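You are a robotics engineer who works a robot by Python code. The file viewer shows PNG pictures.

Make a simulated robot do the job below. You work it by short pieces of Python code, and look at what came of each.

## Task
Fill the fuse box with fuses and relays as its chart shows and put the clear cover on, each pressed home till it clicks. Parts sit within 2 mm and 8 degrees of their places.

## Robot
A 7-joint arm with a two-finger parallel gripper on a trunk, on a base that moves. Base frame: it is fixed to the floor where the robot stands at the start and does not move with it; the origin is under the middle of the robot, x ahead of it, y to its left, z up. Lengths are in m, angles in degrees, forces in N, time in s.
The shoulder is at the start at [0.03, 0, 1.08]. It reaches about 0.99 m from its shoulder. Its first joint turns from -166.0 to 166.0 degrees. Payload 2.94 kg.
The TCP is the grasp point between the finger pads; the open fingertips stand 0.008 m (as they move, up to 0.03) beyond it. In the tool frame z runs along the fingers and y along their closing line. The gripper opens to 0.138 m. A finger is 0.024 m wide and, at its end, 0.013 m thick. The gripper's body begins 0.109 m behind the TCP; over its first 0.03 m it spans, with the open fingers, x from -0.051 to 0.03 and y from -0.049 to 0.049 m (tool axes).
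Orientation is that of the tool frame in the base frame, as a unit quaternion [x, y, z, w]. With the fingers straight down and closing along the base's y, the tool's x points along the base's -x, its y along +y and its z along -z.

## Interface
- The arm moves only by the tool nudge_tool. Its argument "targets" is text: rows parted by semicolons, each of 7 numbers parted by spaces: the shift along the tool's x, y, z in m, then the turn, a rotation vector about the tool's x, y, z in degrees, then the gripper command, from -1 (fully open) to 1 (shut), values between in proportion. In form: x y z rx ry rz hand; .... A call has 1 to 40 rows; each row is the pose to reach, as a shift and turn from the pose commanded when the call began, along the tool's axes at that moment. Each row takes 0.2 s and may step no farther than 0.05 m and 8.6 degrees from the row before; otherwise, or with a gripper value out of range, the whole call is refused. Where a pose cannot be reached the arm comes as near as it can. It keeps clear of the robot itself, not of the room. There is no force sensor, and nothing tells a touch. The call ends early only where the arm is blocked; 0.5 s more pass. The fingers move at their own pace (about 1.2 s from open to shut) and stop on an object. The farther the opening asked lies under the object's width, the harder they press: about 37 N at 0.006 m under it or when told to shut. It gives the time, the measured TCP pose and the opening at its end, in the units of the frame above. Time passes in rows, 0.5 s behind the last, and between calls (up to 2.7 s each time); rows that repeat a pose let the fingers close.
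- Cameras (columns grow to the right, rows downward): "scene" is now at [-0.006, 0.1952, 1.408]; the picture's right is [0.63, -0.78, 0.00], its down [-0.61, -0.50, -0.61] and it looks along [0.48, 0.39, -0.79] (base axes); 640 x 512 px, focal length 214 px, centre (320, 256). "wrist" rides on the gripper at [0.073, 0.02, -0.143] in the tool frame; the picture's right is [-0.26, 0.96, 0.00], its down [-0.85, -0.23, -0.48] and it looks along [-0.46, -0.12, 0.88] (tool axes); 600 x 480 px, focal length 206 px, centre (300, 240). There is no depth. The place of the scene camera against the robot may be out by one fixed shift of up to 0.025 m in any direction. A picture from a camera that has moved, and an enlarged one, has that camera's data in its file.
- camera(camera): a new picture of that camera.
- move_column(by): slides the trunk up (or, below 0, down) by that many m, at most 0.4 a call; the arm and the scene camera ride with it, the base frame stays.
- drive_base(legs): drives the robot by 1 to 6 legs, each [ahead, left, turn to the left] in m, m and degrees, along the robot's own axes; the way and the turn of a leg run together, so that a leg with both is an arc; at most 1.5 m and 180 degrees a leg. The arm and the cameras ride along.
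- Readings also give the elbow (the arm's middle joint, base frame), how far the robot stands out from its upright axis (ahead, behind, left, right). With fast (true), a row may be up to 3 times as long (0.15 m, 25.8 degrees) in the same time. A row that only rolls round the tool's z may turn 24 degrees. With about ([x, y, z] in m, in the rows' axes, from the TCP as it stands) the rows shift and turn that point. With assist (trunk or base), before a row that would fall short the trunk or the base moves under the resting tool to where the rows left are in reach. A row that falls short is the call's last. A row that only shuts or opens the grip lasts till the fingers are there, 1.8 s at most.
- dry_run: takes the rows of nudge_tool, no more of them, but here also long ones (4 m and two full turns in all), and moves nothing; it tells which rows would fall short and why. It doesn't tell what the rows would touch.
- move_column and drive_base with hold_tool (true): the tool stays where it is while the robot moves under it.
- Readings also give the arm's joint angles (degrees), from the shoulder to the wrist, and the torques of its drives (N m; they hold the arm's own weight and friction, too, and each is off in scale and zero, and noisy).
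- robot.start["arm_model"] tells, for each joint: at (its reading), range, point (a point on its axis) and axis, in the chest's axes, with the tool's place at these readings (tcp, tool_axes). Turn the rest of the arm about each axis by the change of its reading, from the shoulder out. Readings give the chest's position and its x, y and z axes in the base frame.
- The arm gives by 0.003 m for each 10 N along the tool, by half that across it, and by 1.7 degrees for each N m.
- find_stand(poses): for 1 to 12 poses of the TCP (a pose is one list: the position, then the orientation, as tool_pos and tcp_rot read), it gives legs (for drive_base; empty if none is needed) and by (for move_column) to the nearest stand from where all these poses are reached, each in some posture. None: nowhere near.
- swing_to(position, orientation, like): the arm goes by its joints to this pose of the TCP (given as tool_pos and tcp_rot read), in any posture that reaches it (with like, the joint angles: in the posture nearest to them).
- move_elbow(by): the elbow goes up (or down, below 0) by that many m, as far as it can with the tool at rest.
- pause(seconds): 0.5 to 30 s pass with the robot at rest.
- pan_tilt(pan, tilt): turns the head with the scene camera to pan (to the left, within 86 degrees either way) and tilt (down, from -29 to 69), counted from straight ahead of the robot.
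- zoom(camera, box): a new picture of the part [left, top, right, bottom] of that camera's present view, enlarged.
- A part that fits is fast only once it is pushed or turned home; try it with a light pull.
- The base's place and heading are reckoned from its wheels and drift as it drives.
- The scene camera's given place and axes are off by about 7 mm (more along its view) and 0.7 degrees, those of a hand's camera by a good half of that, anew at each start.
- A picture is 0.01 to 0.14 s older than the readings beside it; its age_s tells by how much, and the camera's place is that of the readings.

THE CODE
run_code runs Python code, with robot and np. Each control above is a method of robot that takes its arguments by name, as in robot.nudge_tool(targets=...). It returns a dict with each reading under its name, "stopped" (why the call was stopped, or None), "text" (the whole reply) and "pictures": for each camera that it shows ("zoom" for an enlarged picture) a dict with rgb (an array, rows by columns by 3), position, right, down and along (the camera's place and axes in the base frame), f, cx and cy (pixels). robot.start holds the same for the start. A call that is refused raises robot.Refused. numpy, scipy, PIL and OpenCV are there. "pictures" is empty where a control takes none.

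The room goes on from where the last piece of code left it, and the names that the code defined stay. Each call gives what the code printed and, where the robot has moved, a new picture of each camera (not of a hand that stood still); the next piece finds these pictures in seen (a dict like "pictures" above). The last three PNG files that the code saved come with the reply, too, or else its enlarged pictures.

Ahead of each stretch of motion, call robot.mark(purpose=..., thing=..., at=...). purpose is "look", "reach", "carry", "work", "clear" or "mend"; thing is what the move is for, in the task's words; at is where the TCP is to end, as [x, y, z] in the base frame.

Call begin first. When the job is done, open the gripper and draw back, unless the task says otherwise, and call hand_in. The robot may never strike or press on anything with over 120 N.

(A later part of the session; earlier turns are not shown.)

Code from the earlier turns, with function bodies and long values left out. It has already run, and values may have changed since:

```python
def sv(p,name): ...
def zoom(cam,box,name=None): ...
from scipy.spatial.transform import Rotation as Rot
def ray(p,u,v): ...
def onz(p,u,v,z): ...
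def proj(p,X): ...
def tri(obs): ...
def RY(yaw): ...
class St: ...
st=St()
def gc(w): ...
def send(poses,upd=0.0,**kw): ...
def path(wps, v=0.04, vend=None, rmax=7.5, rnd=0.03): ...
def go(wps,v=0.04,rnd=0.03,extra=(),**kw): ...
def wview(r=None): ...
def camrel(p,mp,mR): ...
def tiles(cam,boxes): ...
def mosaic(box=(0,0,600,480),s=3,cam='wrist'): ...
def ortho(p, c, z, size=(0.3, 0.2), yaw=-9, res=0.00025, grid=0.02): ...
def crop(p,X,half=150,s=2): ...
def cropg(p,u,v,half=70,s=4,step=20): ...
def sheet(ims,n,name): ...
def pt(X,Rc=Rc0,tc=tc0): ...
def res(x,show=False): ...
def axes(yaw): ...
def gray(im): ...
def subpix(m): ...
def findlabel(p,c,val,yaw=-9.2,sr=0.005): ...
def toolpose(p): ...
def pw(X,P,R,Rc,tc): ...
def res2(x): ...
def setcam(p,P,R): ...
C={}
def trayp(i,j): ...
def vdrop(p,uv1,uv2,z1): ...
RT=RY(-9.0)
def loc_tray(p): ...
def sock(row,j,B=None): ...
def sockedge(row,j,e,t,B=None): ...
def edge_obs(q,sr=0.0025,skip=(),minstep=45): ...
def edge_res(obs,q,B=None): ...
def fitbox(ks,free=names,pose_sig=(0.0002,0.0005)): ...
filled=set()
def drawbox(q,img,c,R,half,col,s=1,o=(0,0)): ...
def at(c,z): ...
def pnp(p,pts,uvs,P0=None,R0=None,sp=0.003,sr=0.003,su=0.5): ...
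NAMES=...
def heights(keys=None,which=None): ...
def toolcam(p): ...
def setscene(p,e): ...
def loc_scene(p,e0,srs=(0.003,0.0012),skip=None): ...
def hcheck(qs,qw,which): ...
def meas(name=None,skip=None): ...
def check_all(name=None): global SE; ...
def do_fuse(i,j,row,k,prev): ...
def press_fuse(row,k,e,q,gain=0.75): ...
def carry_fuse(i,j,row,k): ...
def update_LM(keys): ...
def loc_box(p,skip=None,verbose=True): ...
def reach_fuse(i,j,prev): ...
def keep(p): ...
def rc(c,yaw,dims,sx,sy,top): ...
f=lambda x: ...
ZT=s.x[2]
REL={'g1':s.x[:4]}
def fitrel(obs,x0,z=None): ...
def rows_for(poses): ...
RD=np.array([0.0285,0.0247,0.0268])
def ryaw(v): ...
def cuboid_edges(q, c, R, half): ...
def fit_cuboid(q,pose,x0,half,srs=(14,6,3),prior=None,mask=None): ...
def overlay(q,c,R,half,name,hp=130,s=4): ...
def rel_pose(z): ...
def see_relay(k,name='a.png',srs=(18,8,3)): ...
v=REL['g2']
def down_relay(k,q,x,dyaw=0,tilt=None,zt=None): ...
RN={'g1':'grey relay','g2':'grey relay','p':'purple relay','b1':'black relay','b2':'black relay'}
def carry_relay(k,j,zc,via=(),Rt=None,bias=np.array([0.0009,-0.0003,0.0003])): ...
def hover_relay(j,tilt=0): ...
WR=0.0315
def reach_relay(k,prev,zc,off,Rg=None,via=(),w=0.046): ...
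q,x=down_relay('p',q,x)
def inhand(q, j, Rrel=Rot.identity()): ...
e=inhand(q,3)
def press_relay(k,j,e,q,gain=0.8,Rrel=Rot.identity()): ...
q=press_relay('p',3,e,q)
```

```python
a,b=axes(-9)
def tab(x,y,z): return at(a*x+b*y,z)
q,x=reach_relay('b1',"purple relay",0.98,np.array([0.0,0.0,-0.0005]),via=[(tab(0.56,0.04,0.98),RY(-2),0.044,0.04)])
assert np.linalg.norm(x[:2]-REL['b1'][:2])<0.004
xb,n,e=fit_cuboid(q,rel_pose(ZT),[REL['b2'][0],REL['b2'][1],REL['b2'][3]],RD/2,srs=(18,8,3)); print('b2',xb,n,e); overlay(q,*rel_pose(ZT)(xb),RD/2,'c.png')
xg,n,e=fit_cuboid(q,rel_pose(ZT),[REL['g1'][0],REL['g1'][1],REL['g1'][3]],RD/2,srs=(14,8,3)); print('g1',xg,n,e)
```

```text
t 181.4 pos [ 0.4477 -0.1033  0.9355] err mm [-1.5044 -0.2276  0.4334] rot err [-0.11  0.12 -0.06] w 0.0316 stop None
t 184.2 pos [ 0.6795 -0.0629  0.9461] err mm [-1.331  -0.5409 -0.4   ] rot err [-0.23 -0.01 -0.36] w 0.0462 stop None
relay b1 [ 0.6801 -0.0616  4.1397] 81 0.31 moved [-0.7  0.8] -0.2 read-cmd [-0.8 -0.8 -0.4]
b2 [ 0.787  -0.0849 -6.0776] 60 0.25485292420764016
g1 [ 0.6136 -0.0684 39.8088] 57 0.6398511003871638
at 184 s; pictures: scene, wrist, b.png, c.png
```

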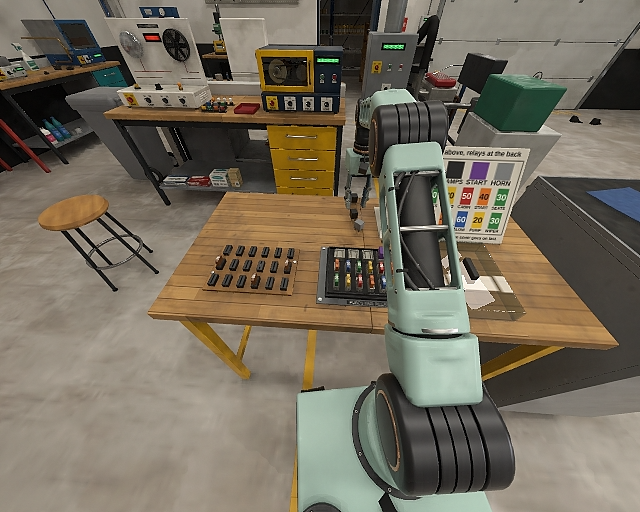

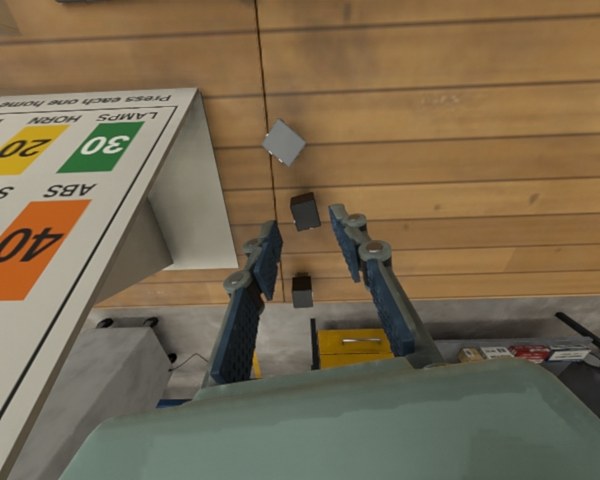

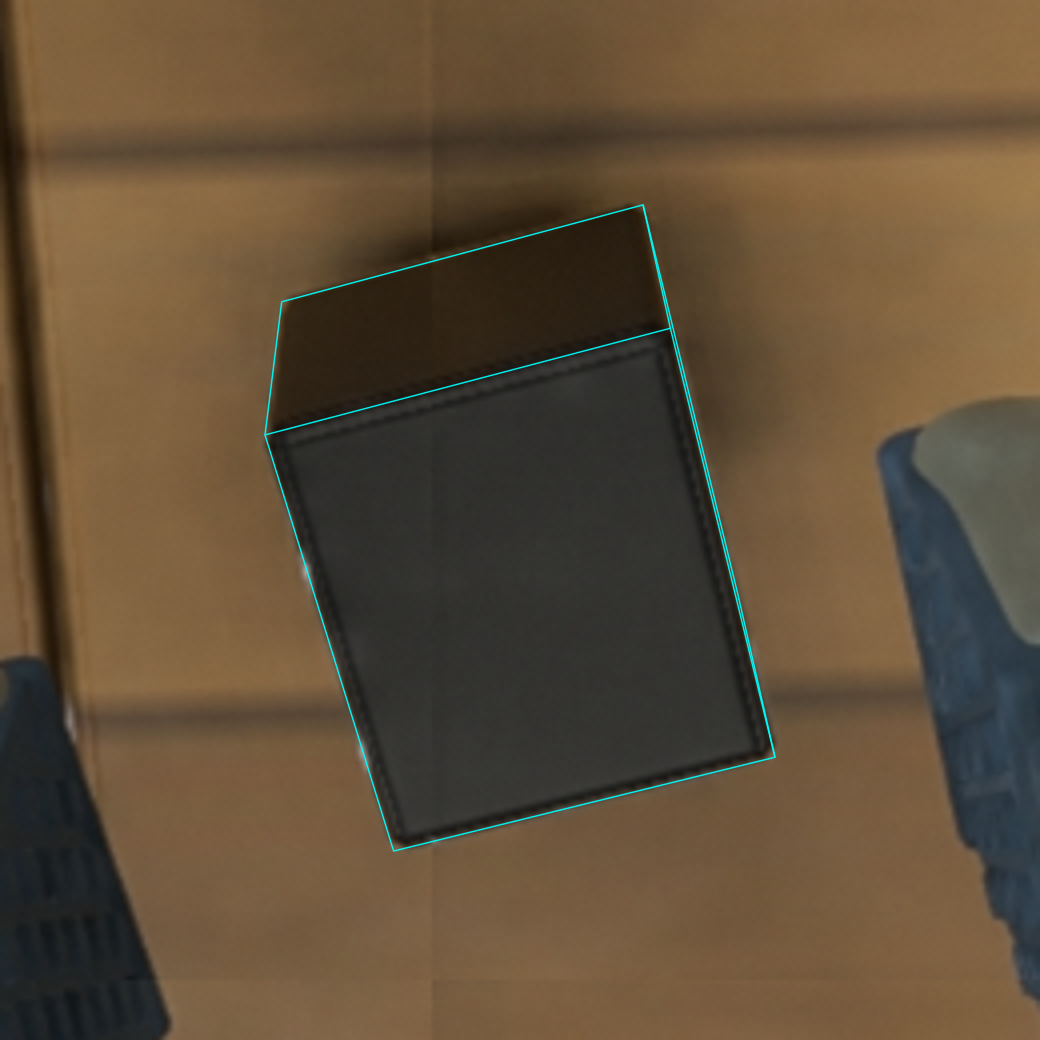

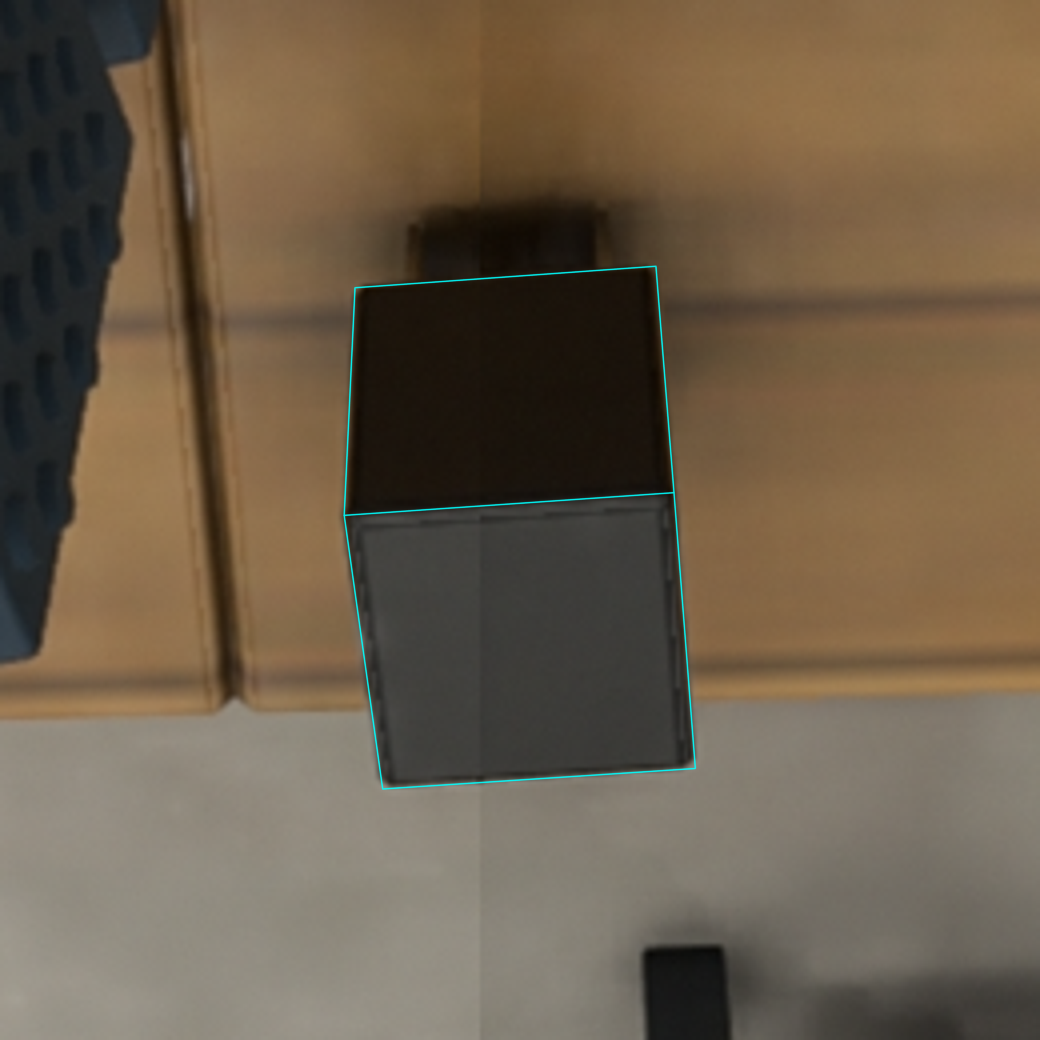

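```python
REL['b2']=np.array([xb[0],xb[1],ZT,xb[2]]); REL['g1']=np.array([xg[0],xg[1],ZT,40.4])
q,x=down_relay('b1',q,x)
assert abs(st.rt[0])<0.0025 and abs(st.rt[1])<0.002
q=carry_relay('b1',2,0.985,via=[(tab(0.58,0.04,0.985),RY(-3),0.012,0.04)],bias=np.array([0.0005,0.0003,0.0003])); e=inhand(q,2)
sb=zoom('scene',[320,225,426,310],'c.png')
```

```text
t 185.4 pos [ 0.6786 -0.0629  0.9125] err mm [-2.2838 -2.1128 -0.1499] rot err [-0.12  0.11 -0.13] w 0.0462 stop None
relay b1 [ 0.6797 -0.0626  4.4982] 81 0.47 moved [-0.4 -1.1] 0.4 read-cmd [-2.3 -2.3 -0.1]
relay top in tool [-1.16  0.39 16.24]
t 189.0 pos [ 0.4537 -0.0611  0.953 ] err mm [-1.3968 -0.6796  0.1559] rot err [-0.01 -0.11 -0.18] w 0.0252 stop None
box loc n 11 10 med 0.029 P [ 0.4551 -0.0605  0.9516] P-cmd [-0.01 -0.09 -1.26] P-read [ 1.26  0.29 -0.8 ] rot-cmd [-0.04 -0.08 -0.2 ]
in hand shift [ 0.13 -0.15] 76 0.4 to correct [-0.41 -0.04  0.  ] relay axes [-0.04 -0.08 -0.2 ]
at 189 s; pictures: scene, wrist, a.png, c.png
```

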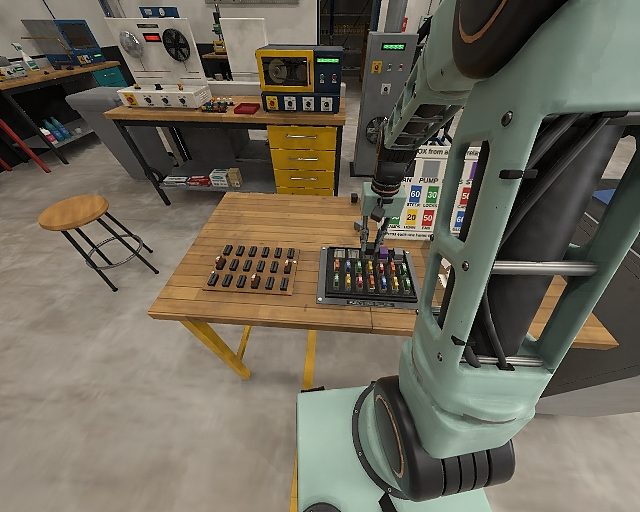

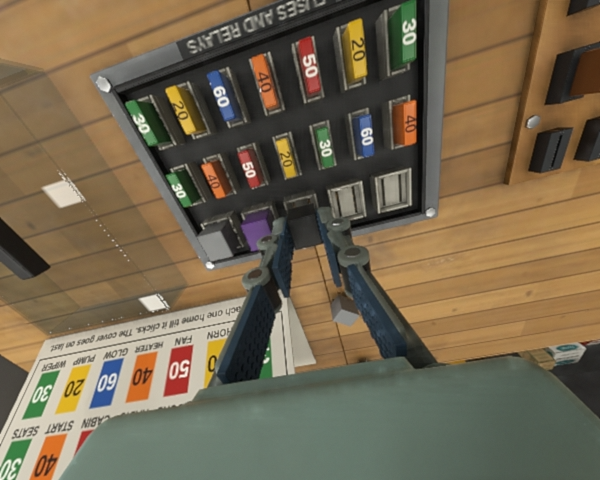

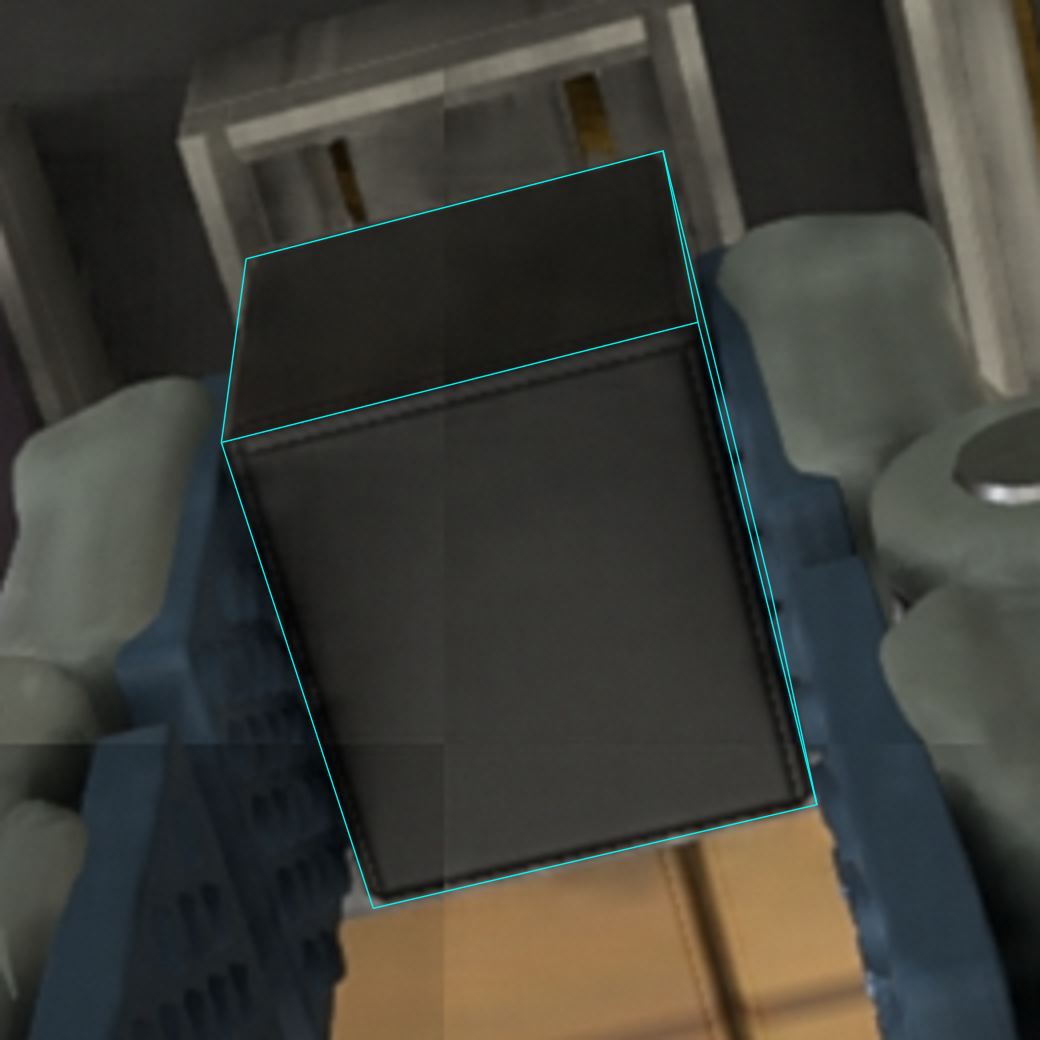

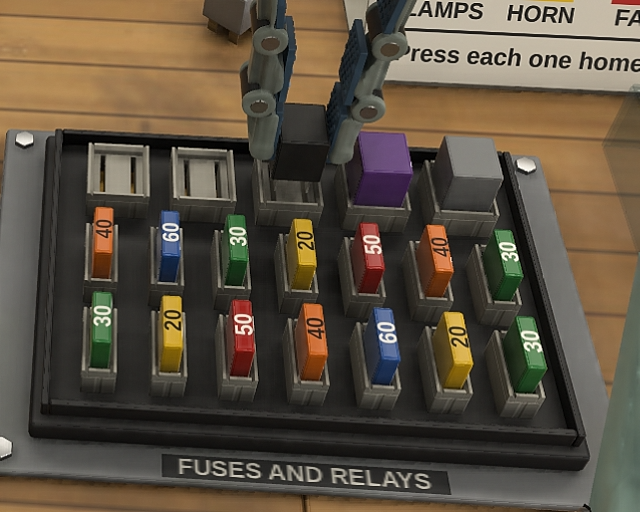

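```python
q=press_relay('b1',2,e,q)
q,x=reach_relay('g1',"black relay",0.975,np.array([-0.0008,-0.0008,-0.0005]),via=[(tab(0.55,0.03,0.975),RY(25),0.044,0.04)])
assert np.linalg.norm(x[:2]-REL['g1'][:2])<0.004
q,x=down_relay('g1',q,x)
```

```text
t 190.3 pos [ 0.4536 -0.0604  0.9351] err mm [-1.1666  0.0527 11.9576] rot err [-0.13 -0.22  0.05] w 0.0252 stop None
box loc n 10 8 med 0.035 P [ 0.455  -0.0607  0.9339] P-cmd [ 0.26 -0.24 10.73] P-read [ 1.13 -0.32 -1.04] rot-cmd [-0.17 -0.27 -0.06]
   tq [-0.1, -2.99, -0.81, -0.11, -0.08, -0.35, 0.1]
over seat -0.26
t 190.9 pos [ 0.4538 -0.0604  0.9352] err mm [-0.9666  0.0527 -1.2729] rot err [-0.12 -0.11  0.05] w 0.0252 stop None
box loc n 10 8 med 0.035 P [ 0.4552 -0.0607  0.934 ] P-cmd [ 0.4  -0.24 -2.5 ] P-read [ 1.27 -0.65 -1.12] rot-cmd [-0.18 -0.13 -0.08]
   tq [-0.19, -15.53, -1.07, -6.49, -0.09, 0.7, 0.03]
rise 0.1 [0.07, -13.64, -0.74, -6.88, -0.01, -0.07, -0.02]
t 191.5 pos [ 0.4531 -0.0614  0.937 ] err mm [-1.6666 -0.9473  0.5271] rot err [-0.12 -0.11  0.05] w 0.0317 stop None
t 194.4 pos [ 0.6125 -0.0688  0.9482] err mm [-1.925  -1.2283  1.7   ] rot err [-0.04  0.11 -0.27] w 0.0457 stop None
relay g1 [ 0.6146 -0.0681 41.2936] 75 0.57 moved [0.9 0.2] 0.9 read-cmd [-1.4 -1.6  0.6]
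t 195.5 pos [ 0.6156 -0.0687  0.9133] err mm [-0.355  -2.1989  1.611 ] rot err [ 0.    0.   -0.33] w 0.0457 stop None
relay g1 [ 0.6144 -0.0687 40.9604] 71 0.54 moved [-0.2 -0.6] -0.3 read-cmd [-0.4 -1.8  1.1]
relay top in tool [ 1.07  0.47 16.51]
at 196 s; pictures: scene, wrist, b.png, a.png
```

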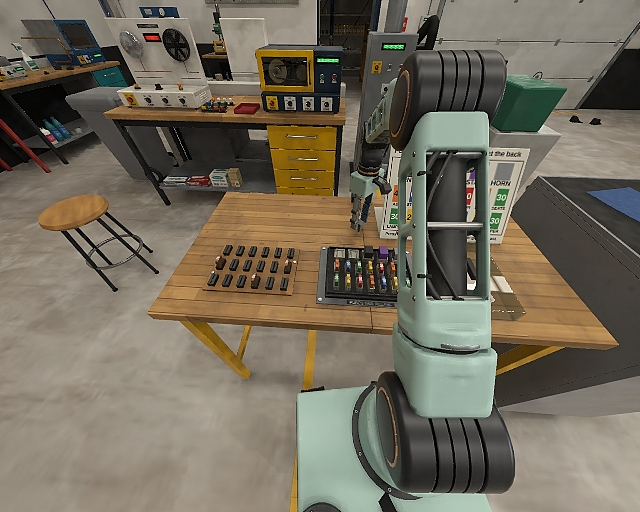

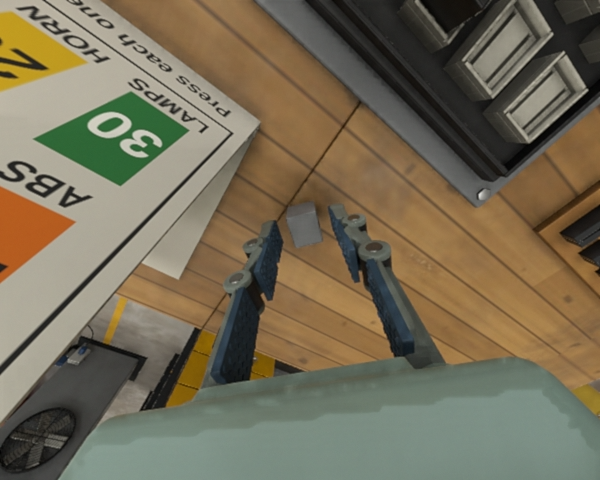

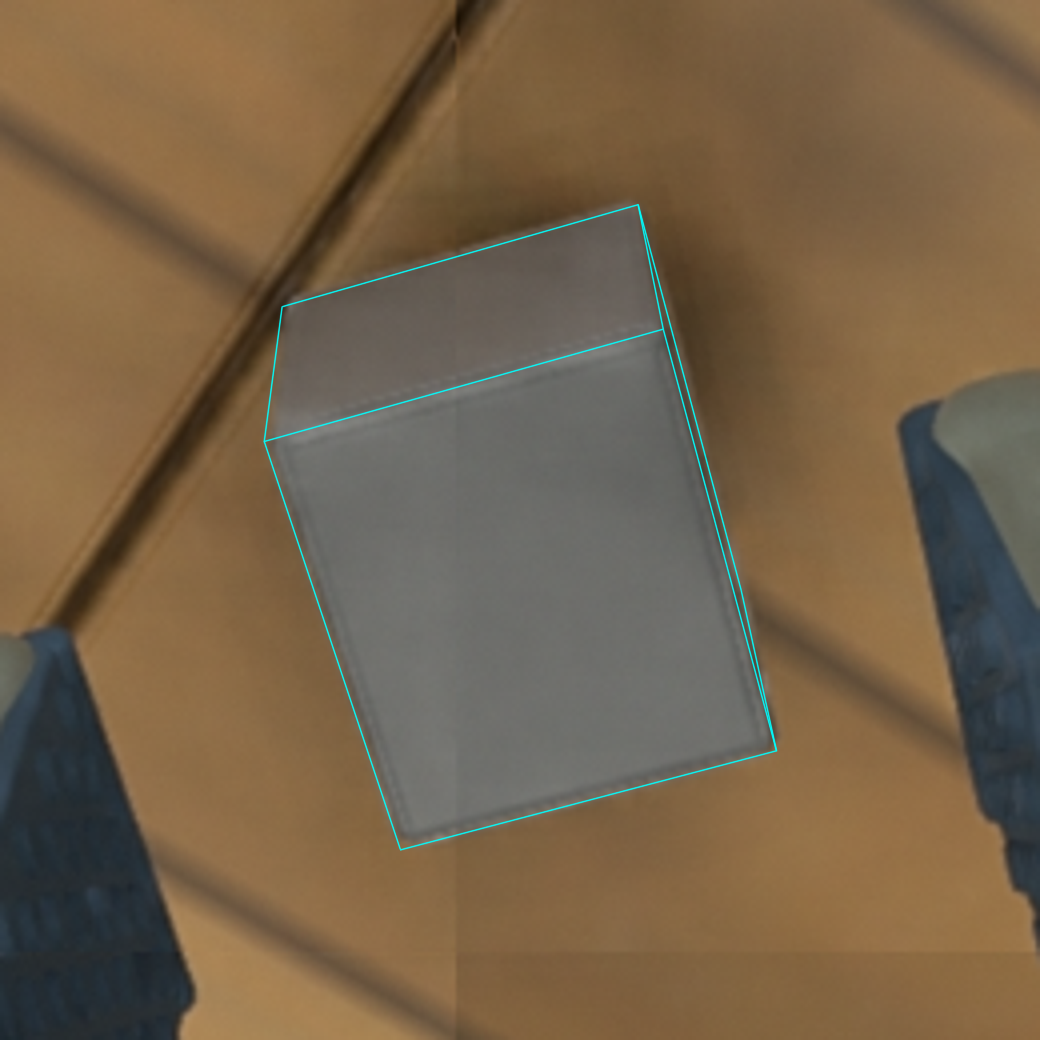

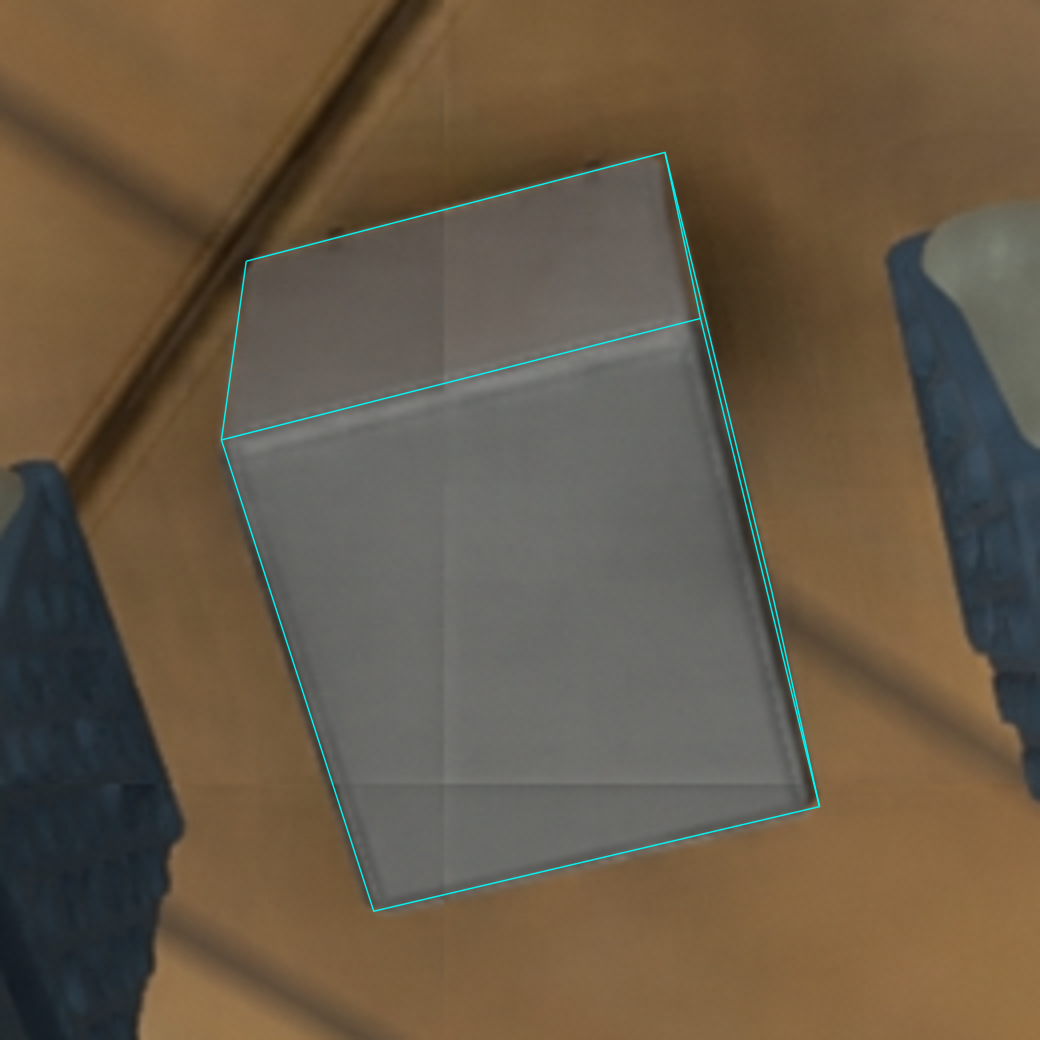

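```python
q=carry_relay('g1',1,0.982,bias=np.array([0.0003,0.0003,0.0003])); e=inhand(q,1)
assert np.linalg.norm(e)<0.003
q=press_relay('g1',1,e,q)
sb=zoom('scene',[320,225,426,310],'c.png')
def RYT(yaw,t): return Rot.from_euler('z',yaw,degrees=True)*Rot.from_euler('y',-t,degrees=True)*Rot.from_quat([0,1,0,0])
v=REL['b2']
for t in (10,14,18,22):
    R=RYT(v[3],t); P=v[:3]+[0,0,-0.007]-R.apply([0,0,0.022])
    r=robot.dry_run(targets=rows_for([(at(st.p,0.975),RT,0.04),(at(P,0.965),R,0.04),(P,R,0.04),(at(P,0.965),R,0.04),(at(sock(2,0),0.965),RYT(-9,t),0.04),(at(sock(2,0),0.92),RYT(-9,t),0.04)])); print(t,R.apply([0,0,1]),P,r['text'])
```

```text
t 199.4 pos [ 0.4638 -0.0154  0.9518] err mm [-0.1938  1.9016 -1.3057] rot err [ 0.34 -0.03  0.05] w 0.0253 stop None
box loc n 4 10 med 0.022 P [ 0.4641 -0.0165  0.9518] P-cmd [ 0.12  0.84 -1.3 ] P-read [ 0.67 -0.73 -0.14] rot-cmd [ 0.28 -0.01 -0.03]
in hand shift [-0.37 -0.24] 79 0.85 to correct [-0.75 -1.1   0.  ] relay axes [ 0.28 -0.01 -0.03]
t 200.0 pos [ 0.4608 -0.0189  0.9494] err mm [-2.5206 -0.6069 -0.2057] rot err [ 0.34 -0.03 -0.06] w 0.0253 stop None
box loc n 4 10 med 0.027 P [ 0.4629 -0.0189  0.9487] P-cmd [-0.4  -0.64 -0.91] P-read [ 1.01 -0.76 -1.03] rot-cmd [ 0.29  0.   -0.06]
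in hand shift [-0.35 -0.12] 79 0.96 to correct [0.45 1.25 0.  ] relay axes [ 0.29  0.   -0.06]
Traceback (most recent call last):
  File "code64", line 4, in <module>
    q=press_relay('g1',1,e,q)
  File "code60", line 7, in press_relay
    q=hover_relay(j); e=inhand(q,j,Rrel); assert np.linalg.norm(e)<0.0013
                                                 ^^^^^^^^^^^^^^^^^^^^^^^^
AssertionError
at 200 s; pictures: scene, wrist, a.png
```

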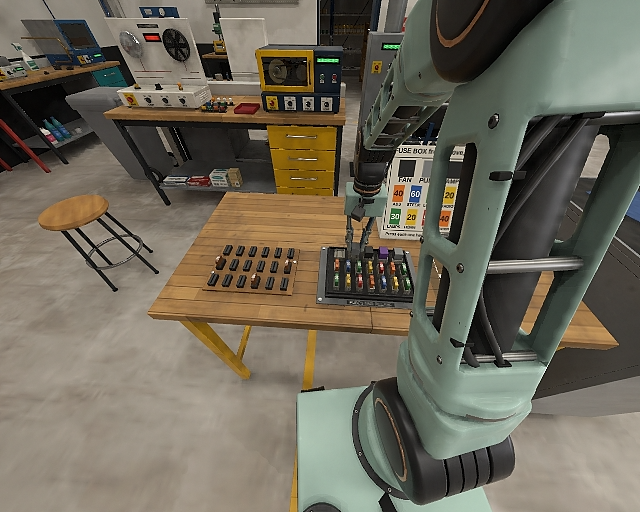

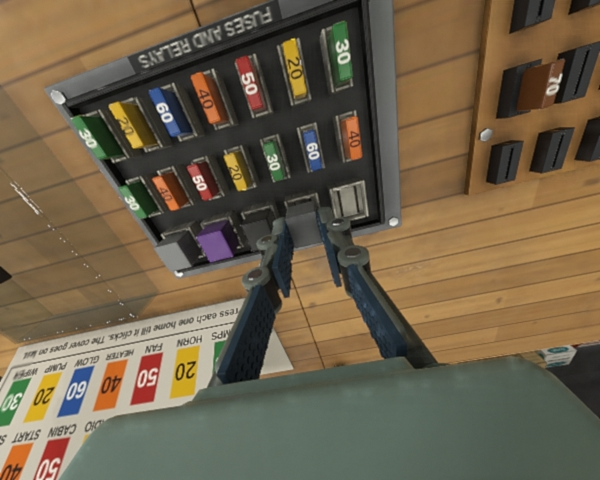

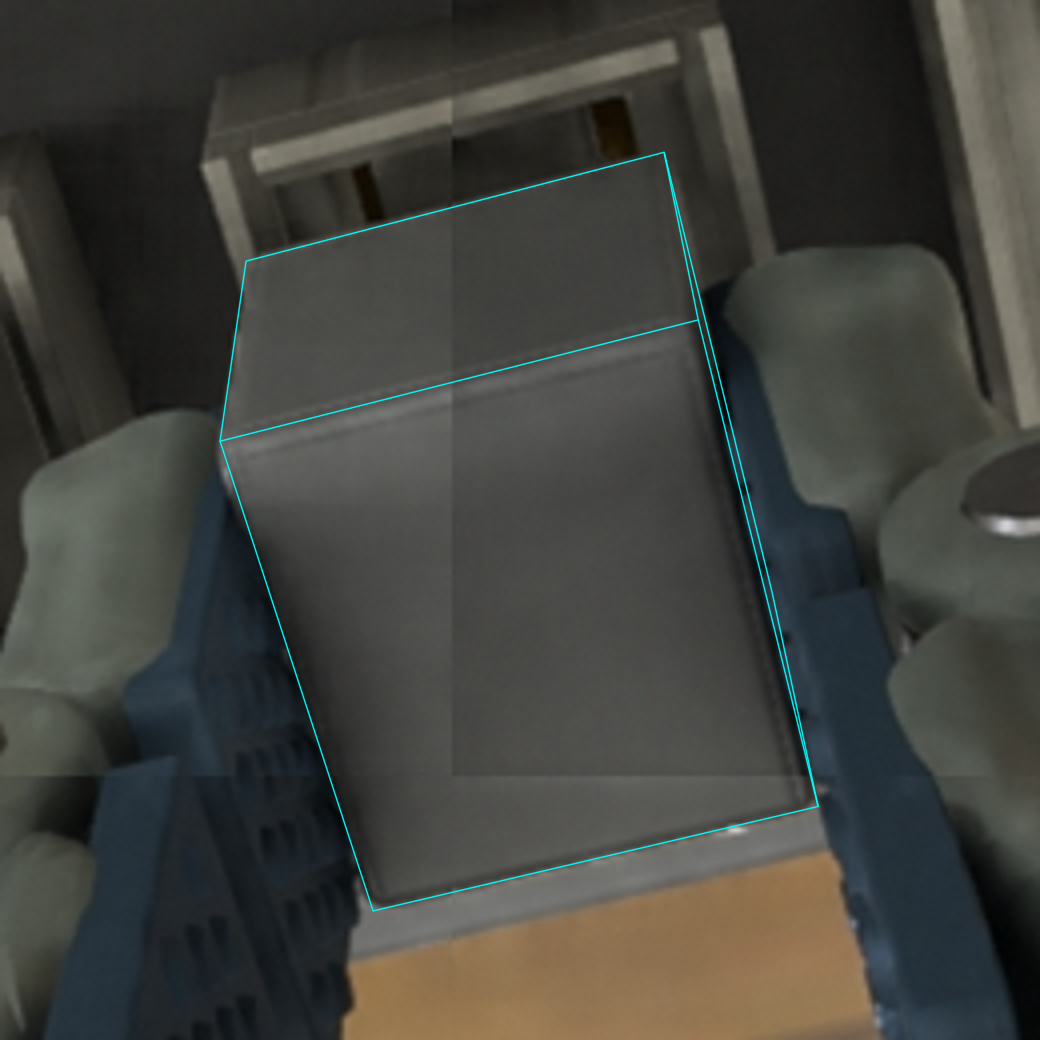

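```python
def press_relay(k,j,e,q,gain=0.6,Rrel=Rot.identity(),g1=0.65):
    zseat=0.8911-q['R'].apply(st.rb)[2]
    robot.mark(purpose="work", thing="%s into %s socket"%(RN[k],NAMES[2][j]), at=at(st.p+e,zseat).tolist())
    if np.linalg.norm(e)>0.0011:
        dz=min(0.0035,q['P'][2]-zseat-0.0125)
        send([(st.p+g1*e-[0,0,dz],st.R,0.012)])
        q=hover_relay(j); e=inhand(q,j,Rrel); assert np.linalg.norm(e)<0.0012
    zo=np.clip(q['P'][2]-st.p[2],-0.001,0.001); c=st.p+gain*e; R=st.R
    r=send([(at(c,zseat+d-zo),R,0.012) for d in (0.0135,0.0085,0.0015,-0.0055,-0.012) if zseat+d-zo<st.p[2]-0.002])
    q=meas('q2%d'%j,skip=filled|{(2,j)}); zs=q['P'][2]; over=((q['P']+q['R'].apply(st.rb))[2]-0.8911)*1000; print('over seat',round(over,2))
    assert r['stopped'] is None and abs(over)<1.3
    r=send([(at(c,zs-0.004),R,0.012),(at(c,zs+0.0016-zo),R,0.012)]); q=meas('p2%d'%j,skip=filled|{(2,j)}); rise=(q['P'][2]-zs)*1000; print('rise',round(rise,2),st.tq0)
    filled.add((2,j)); assert rise<0.6
    return q
q=C['r21']; e=inhand(q,1)
q=press_relay('g1',1,e,q,g1=0.55)
sb=zoom('scene',[320,225,426,310],'c.png')
def RYT(yaw,t): return Rot.from_euler('z',yaw,degrees=True)*Rot.from_euler('y',-t,degrees=True)*Rot.from_quat([0,1,0,0])
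v=REL['b2']
for t in (10,14,18,22):
    R=RYT(v[3],t); P=v[:3]+[0,0,-0.007]-R.apply([0,0,0.022])
    r=robot.dry_run(targets=rows_for([(at(st.p,0.975),RT,0.04),(at(P,0.965),R,0.04),(P,R,0.04),(at(P,0.965),R,0.04),(at(sock(2,0),0.965),RYT(-9,t),0.04),(at(sock(2,0),0.92),RYT(-9,t),0.04)])); print(t,R.apply([0,0,1]),P,r['text'])
```

```text
in hand shift [-0.35 -0.12] 79 0.96 to correct [0.45 1.25 0.  ] relay axes [ 0.29  0.   -0.06]
t 200.5 pos [ 0.4625 -0.0172  0.9466] err mm [-1.0678  0.4061 -1.2136] rot err [ 0.34 -0.03  0.05] w 0.0253 stop None
box loc n 4 10 med 0.023 P [ 0.4631 -0.0177  0.9465] P-cmd [-0.48 -0.08 -1.36] P-read [ 0.36 -0.94 -0.75] rot-cmd [ 0.28  0.06 -0.03]
in hand shift [-0.33 -0.12] 76 0.77 to correct [ 0.35 -0.01  0.  ] relay axes [ 0.28  0.06 -0.03]
t 201.6 pos [ 0.4629 -0.0181  0.9343] err mm [-0.8797 -0.4903 10.8949] rot err [ 0.1  -0.24 -0.06] w 0.0253 stop None
box loc n 4 9 med 0.027 P [ 0.4638 -0.0178  0.9341] P-cmd [ 0.02 -0.15 10.72] P-read [ 1.01  0.74 -0.57] rot-cmd [ 0.1  -0.26 -0.1 ]
   tq [-0.61, -2.31, -1.0, -0.82, -0.03, -1.14, 0.0]
over seat -0.29
t 202.3 pos [ 0.463  -0.0179  0.9343] err mm [-0.7797 -0.2903 -2.4226] rot err [-0.01 -0.11 -0.06] w 0.0253 stop None
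box loc n 4 9 med 0.016 P [ 0.4639 -0.0176  0.9341] P-cmd [ 0.13  0.03 -2.65] P-read [ 0.66 -0.41 -0.37] rot-cmd [-0.08 -0.09 -0.1 ]
   tq [-0.33, -15.68, -0.73, -7.27, -0.05, 0.21, 0.0]
rise -0.05 [-0.22, -13.25, -1.07, -6.75, 0.04, -0.11, -0.02]
10 [ 0.1727 -0.0184 -0.9848] [ 0.7832 -0.0845  0.9109] would fall short: row 2, 3, 4 (row 2: the arm is stretched; short by 0.015 m and 0.0 degrees; another posture of the arm reaches the last pose; with assist the robot looks for a place from which the rows are in reach)
14 [ 0.2406 -0.0256 -0.9703] [ 0.7817 -0.0843  0.9106] every row is in reach
18 [ 0.3073 -0.0327 -0.9511] [ 0.7802 -0.0842  0.9102] every row is in reach
22 [ 0.3725 -0.0397 -0.9272] [ 0.7788 -0.084   0.9097] every row is in reach
at 202 s; pictures: scene, wrist, a.png, c.png
```

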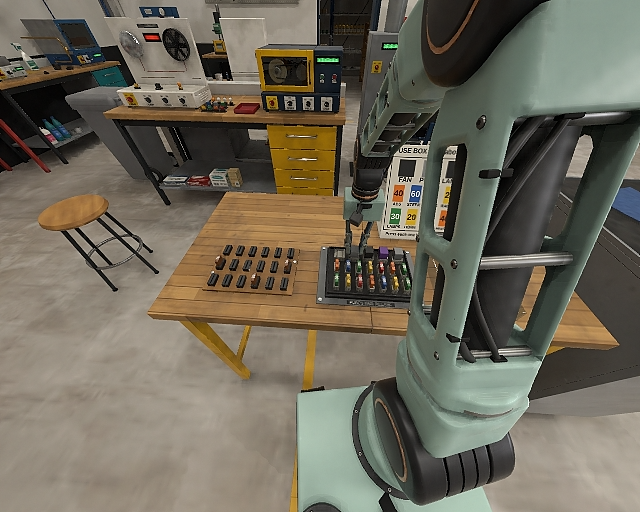

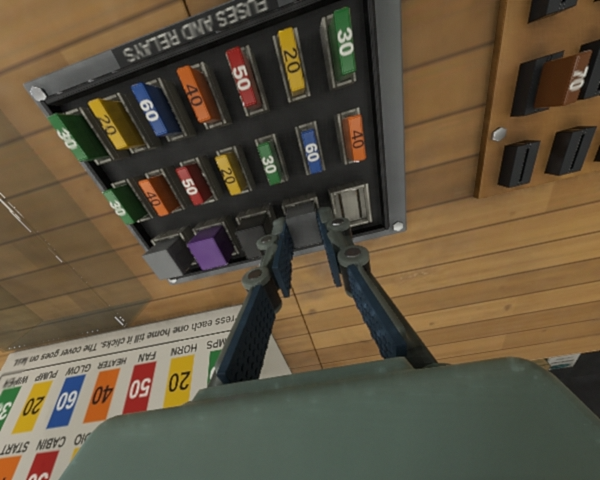

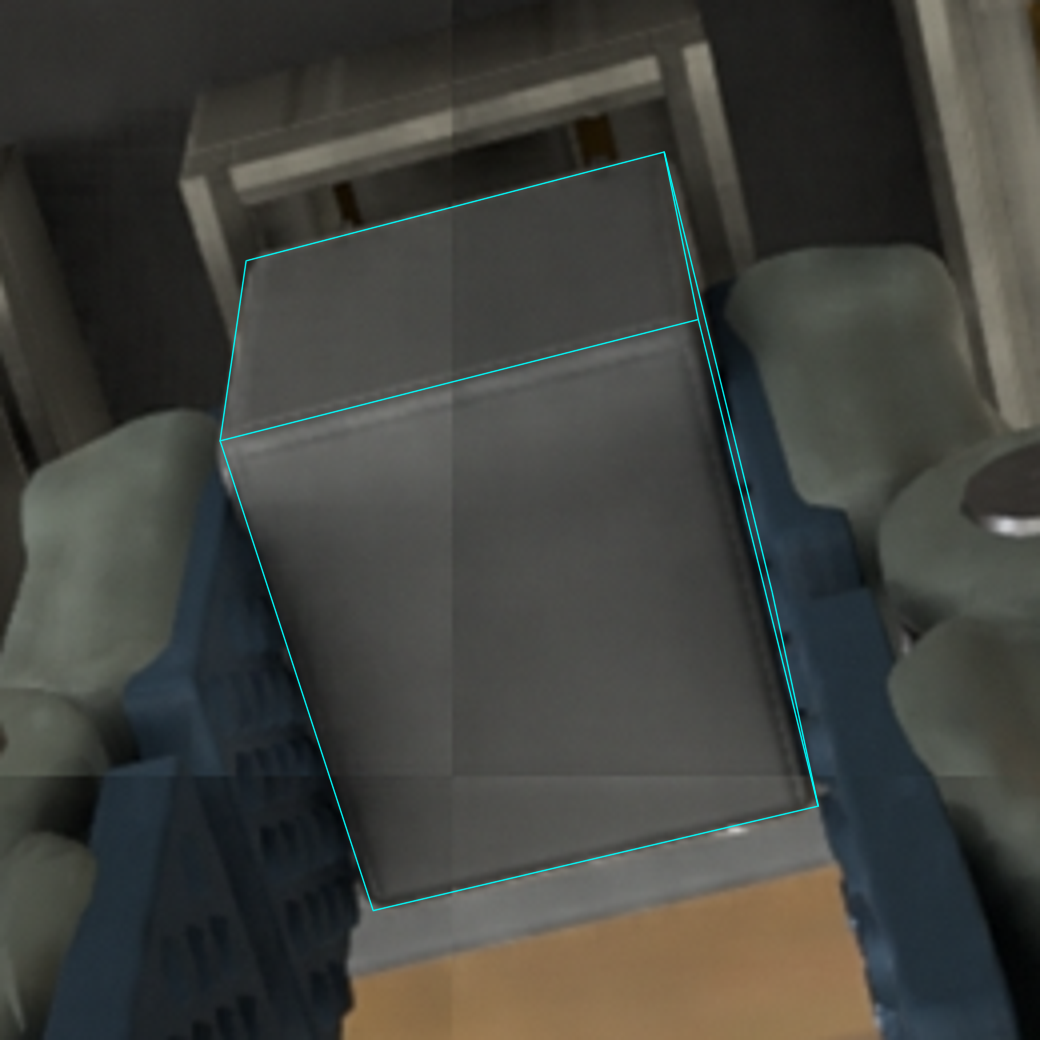

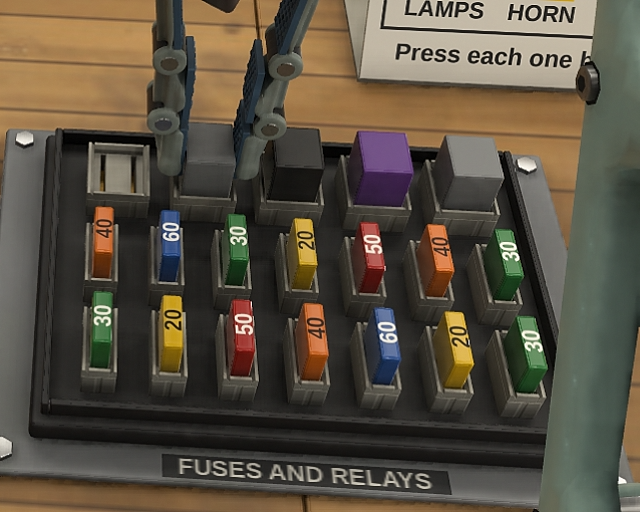

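```python
TL=20; v=REL['b2']; Rg=RYT(v[3],TL); G=v[:3]+[0,0,-0.0068]-Rg.apply([0,0,0.022]); off=np.array([-0.0012,-0.0015,0])
p0=st.p.copy(); pre=G+[0,0,0.034]-off
robot.mark(purpose="clear", thing="grey relay", at=at(p0,0.958).tolist())
send([(p0,RT,WR)])
robot.mark(purpose="reach", thing="black relay", at=(pre+off).tolist())
r=go([(at(p0,0.958),RT,WR,0.02),(at(p0,0.978),RT,WR+0.004,0.04),(tab(0.68,0.05,0.975),RYT(-6,TL),0.044,0.047),(at(pre,0.968),Rg,0.046,0.035),(pre+[0,0,0.010],Rg,0.046,0.02),(pre,Rg,0.046,0.007)],rnd=0.025)
q,x=see_relay('b2','b.png'); print(r['text'])
```

```text
t 202.9 pos [ 0.4635 -0.0173  0.9375] err mm [-0.2797  0.3097  0.7774] rot err [-0.01 -0.11 -0.06] w 0.0321 stop None
t 206.1 pos [ 0.7801 -0.0844  0.9436] err mm [-0.6072 -1.8124 -0.5279] rot err [ 0.07 -0.08 -0.31] w 0.046 stop None
relay b2 [ 0.787  -0.0851 -6.3434] 81 0.38 moved [-0.  -0.2] -0.3 read-cmd [-0.1 -1.4 -0.6]
time_s: 206.1
tool_pos: [0.7801, -0.0844, 0.9436]
tcp_rot: [0.055, 0.983, -0.009, 0.174]
gripper_width: 0.046
joint angles: [2.7, 55.5, -9.0, 49.7, 9.2, 55.3, -4.0]
joint torques: [-0.24, -24.22, -1.38, -8.57, 0.0, -0.73, -0.02]
elbow: [0.3438, -0.0199, 1.255]
joints allow a turn about the tool's z of: [190.0, -190.0]
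trunk travel left (down, up): [-0.3, 0.154]
robot x, y, heading: [0.0021, -0.0041, 0.2]
stands out: [0.806, 0.283, 0.283, 0.283]
chest position: [0.001, -0.0009, 1.0795]
chest axes: [[1.0, 0.0, 0.0], [0.0, 1.0, 0.0], [0.0, 0.0, 1.0]]
head pan, tilt: [-4.9, 47.9]
at 206 s; pictures: scene, wrist, b.png
```

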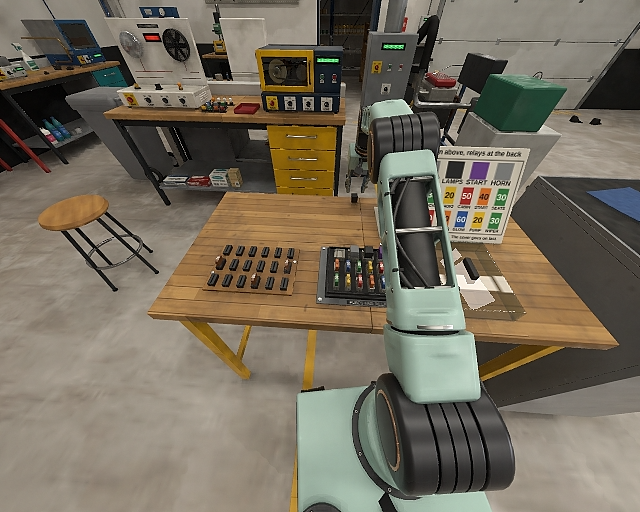

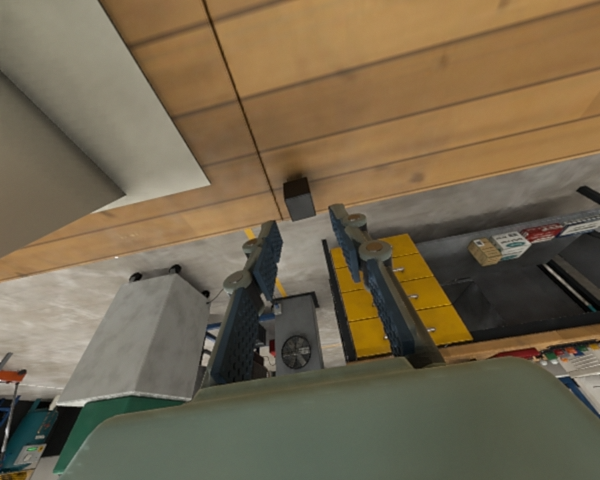

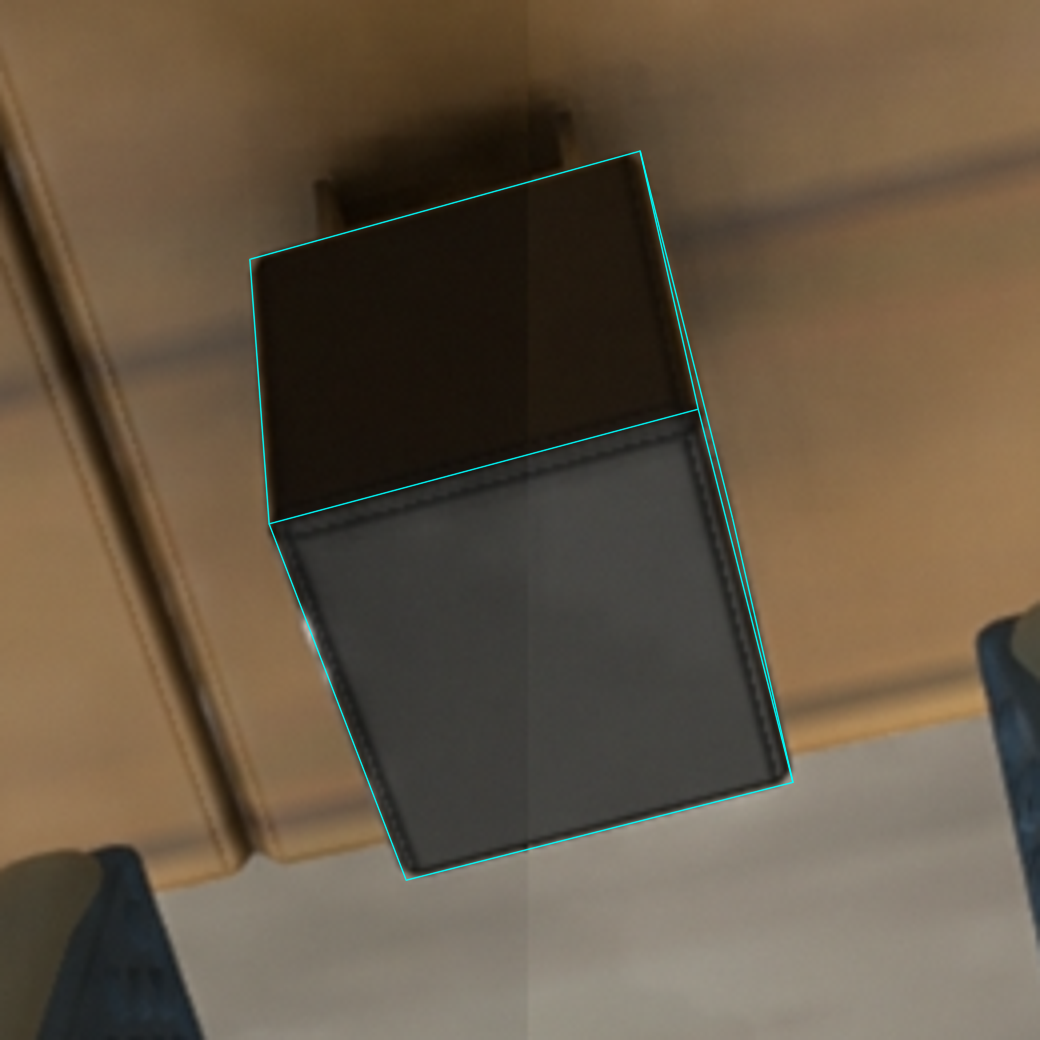

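```python
G=np.array([x[0],x[1],ZT-0.0068])-Rg.apply([0,0,0.022])
q,x=down_relay('b2',q,x,zt=G)
print('expected',Rg.inv().apply(np.array([x[0],x[1],ZT])-G)*1000)
assert abs(st.rt[1])<0.002 and np.linalg.norm(st.rt-Rg.inv().apply(np.array([x[0],x[1],ZT])-G))<0.003
Rrel=RYT(0,TL).inv()*RY(0); Rt=RYT(-9,TL)
print('tool tilt error at grasp',(q['R']*Rg.inv()).as_rotvec(degrees=True))
rt=st.rt.copy(); rt[1]=0
hov=at(sock(2,0),0.8962+0.0376+0.0025)-Rt.apply(rt)+[0.0003,0,0.0008]; p0=st.p.copy(); R0=st.R
robot.mark(purpose="carry", thing="black relay", at=hov.tolist())
st.g=0.012
pp=path([(p0+[0,0,0.02],R0,0.012,0.02),(p0+[-0.005,0.001,0.05],R0,0.012,0.035),(tab(0.66,0.06,0.982),Rt,0.012,0.042),(at(hov,0.982),Rt,0.012,0.042),(hov+[0,0,0.015],Rt,0.012,0.02),(hov,Rt,0.012,0.006)],rnd=0.025)
r=send([(p0,R0,0.012)]+pp); st.tq0=r['joint torques']
q=hover_relay(0); e=inhand(q,0,Rrel)
sb=zoom('scene',[310,225,416,310],'c.png')
```

```text
t 207.2 pos [ 0.7785 -0.0837  0.9097] err mm [-1.0664 -0.7422 -0.987 ] rot err [ 0.08  0.03 -0.05] w 0.046 stop None
relay b2 [ 0.7872 -0.085  -6.2034] 79 0.37 moved [0.3 0.1] 0.1 read-cmd [-1.4 -1.1 -0.7]
relay top in tool [-3.84  0.09 16.01]
expected [-2.5459  0.1691 15.6902]
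tool tilt error at grasp [ 0.0914  0.0794 -0.2763]
t 211.2 pos [0.4599 0.0284 0.9513] err mm [-0.9498  0.9441  0.4718] rot err [ 0.31 -0.01 -0.03] w 0.0252 stop None
box loc n 0 10 med 0.019 P [0.4606 0.0283 0.9502] P-cmd [-0.21  0.84 -0.61] P-read [ 0.37  0.1  -1.23] rot-cmd [ 0.24 -0.1  -0.13]
in hand shift [ 1.11 -0.2 ] 79 0.4 to correct [ 0.89 -1.    0.  ] relay axes [ 0.24 -0.1  -0.13]
at 211 s; pictures: scene, wrist, a.png, c.png
```

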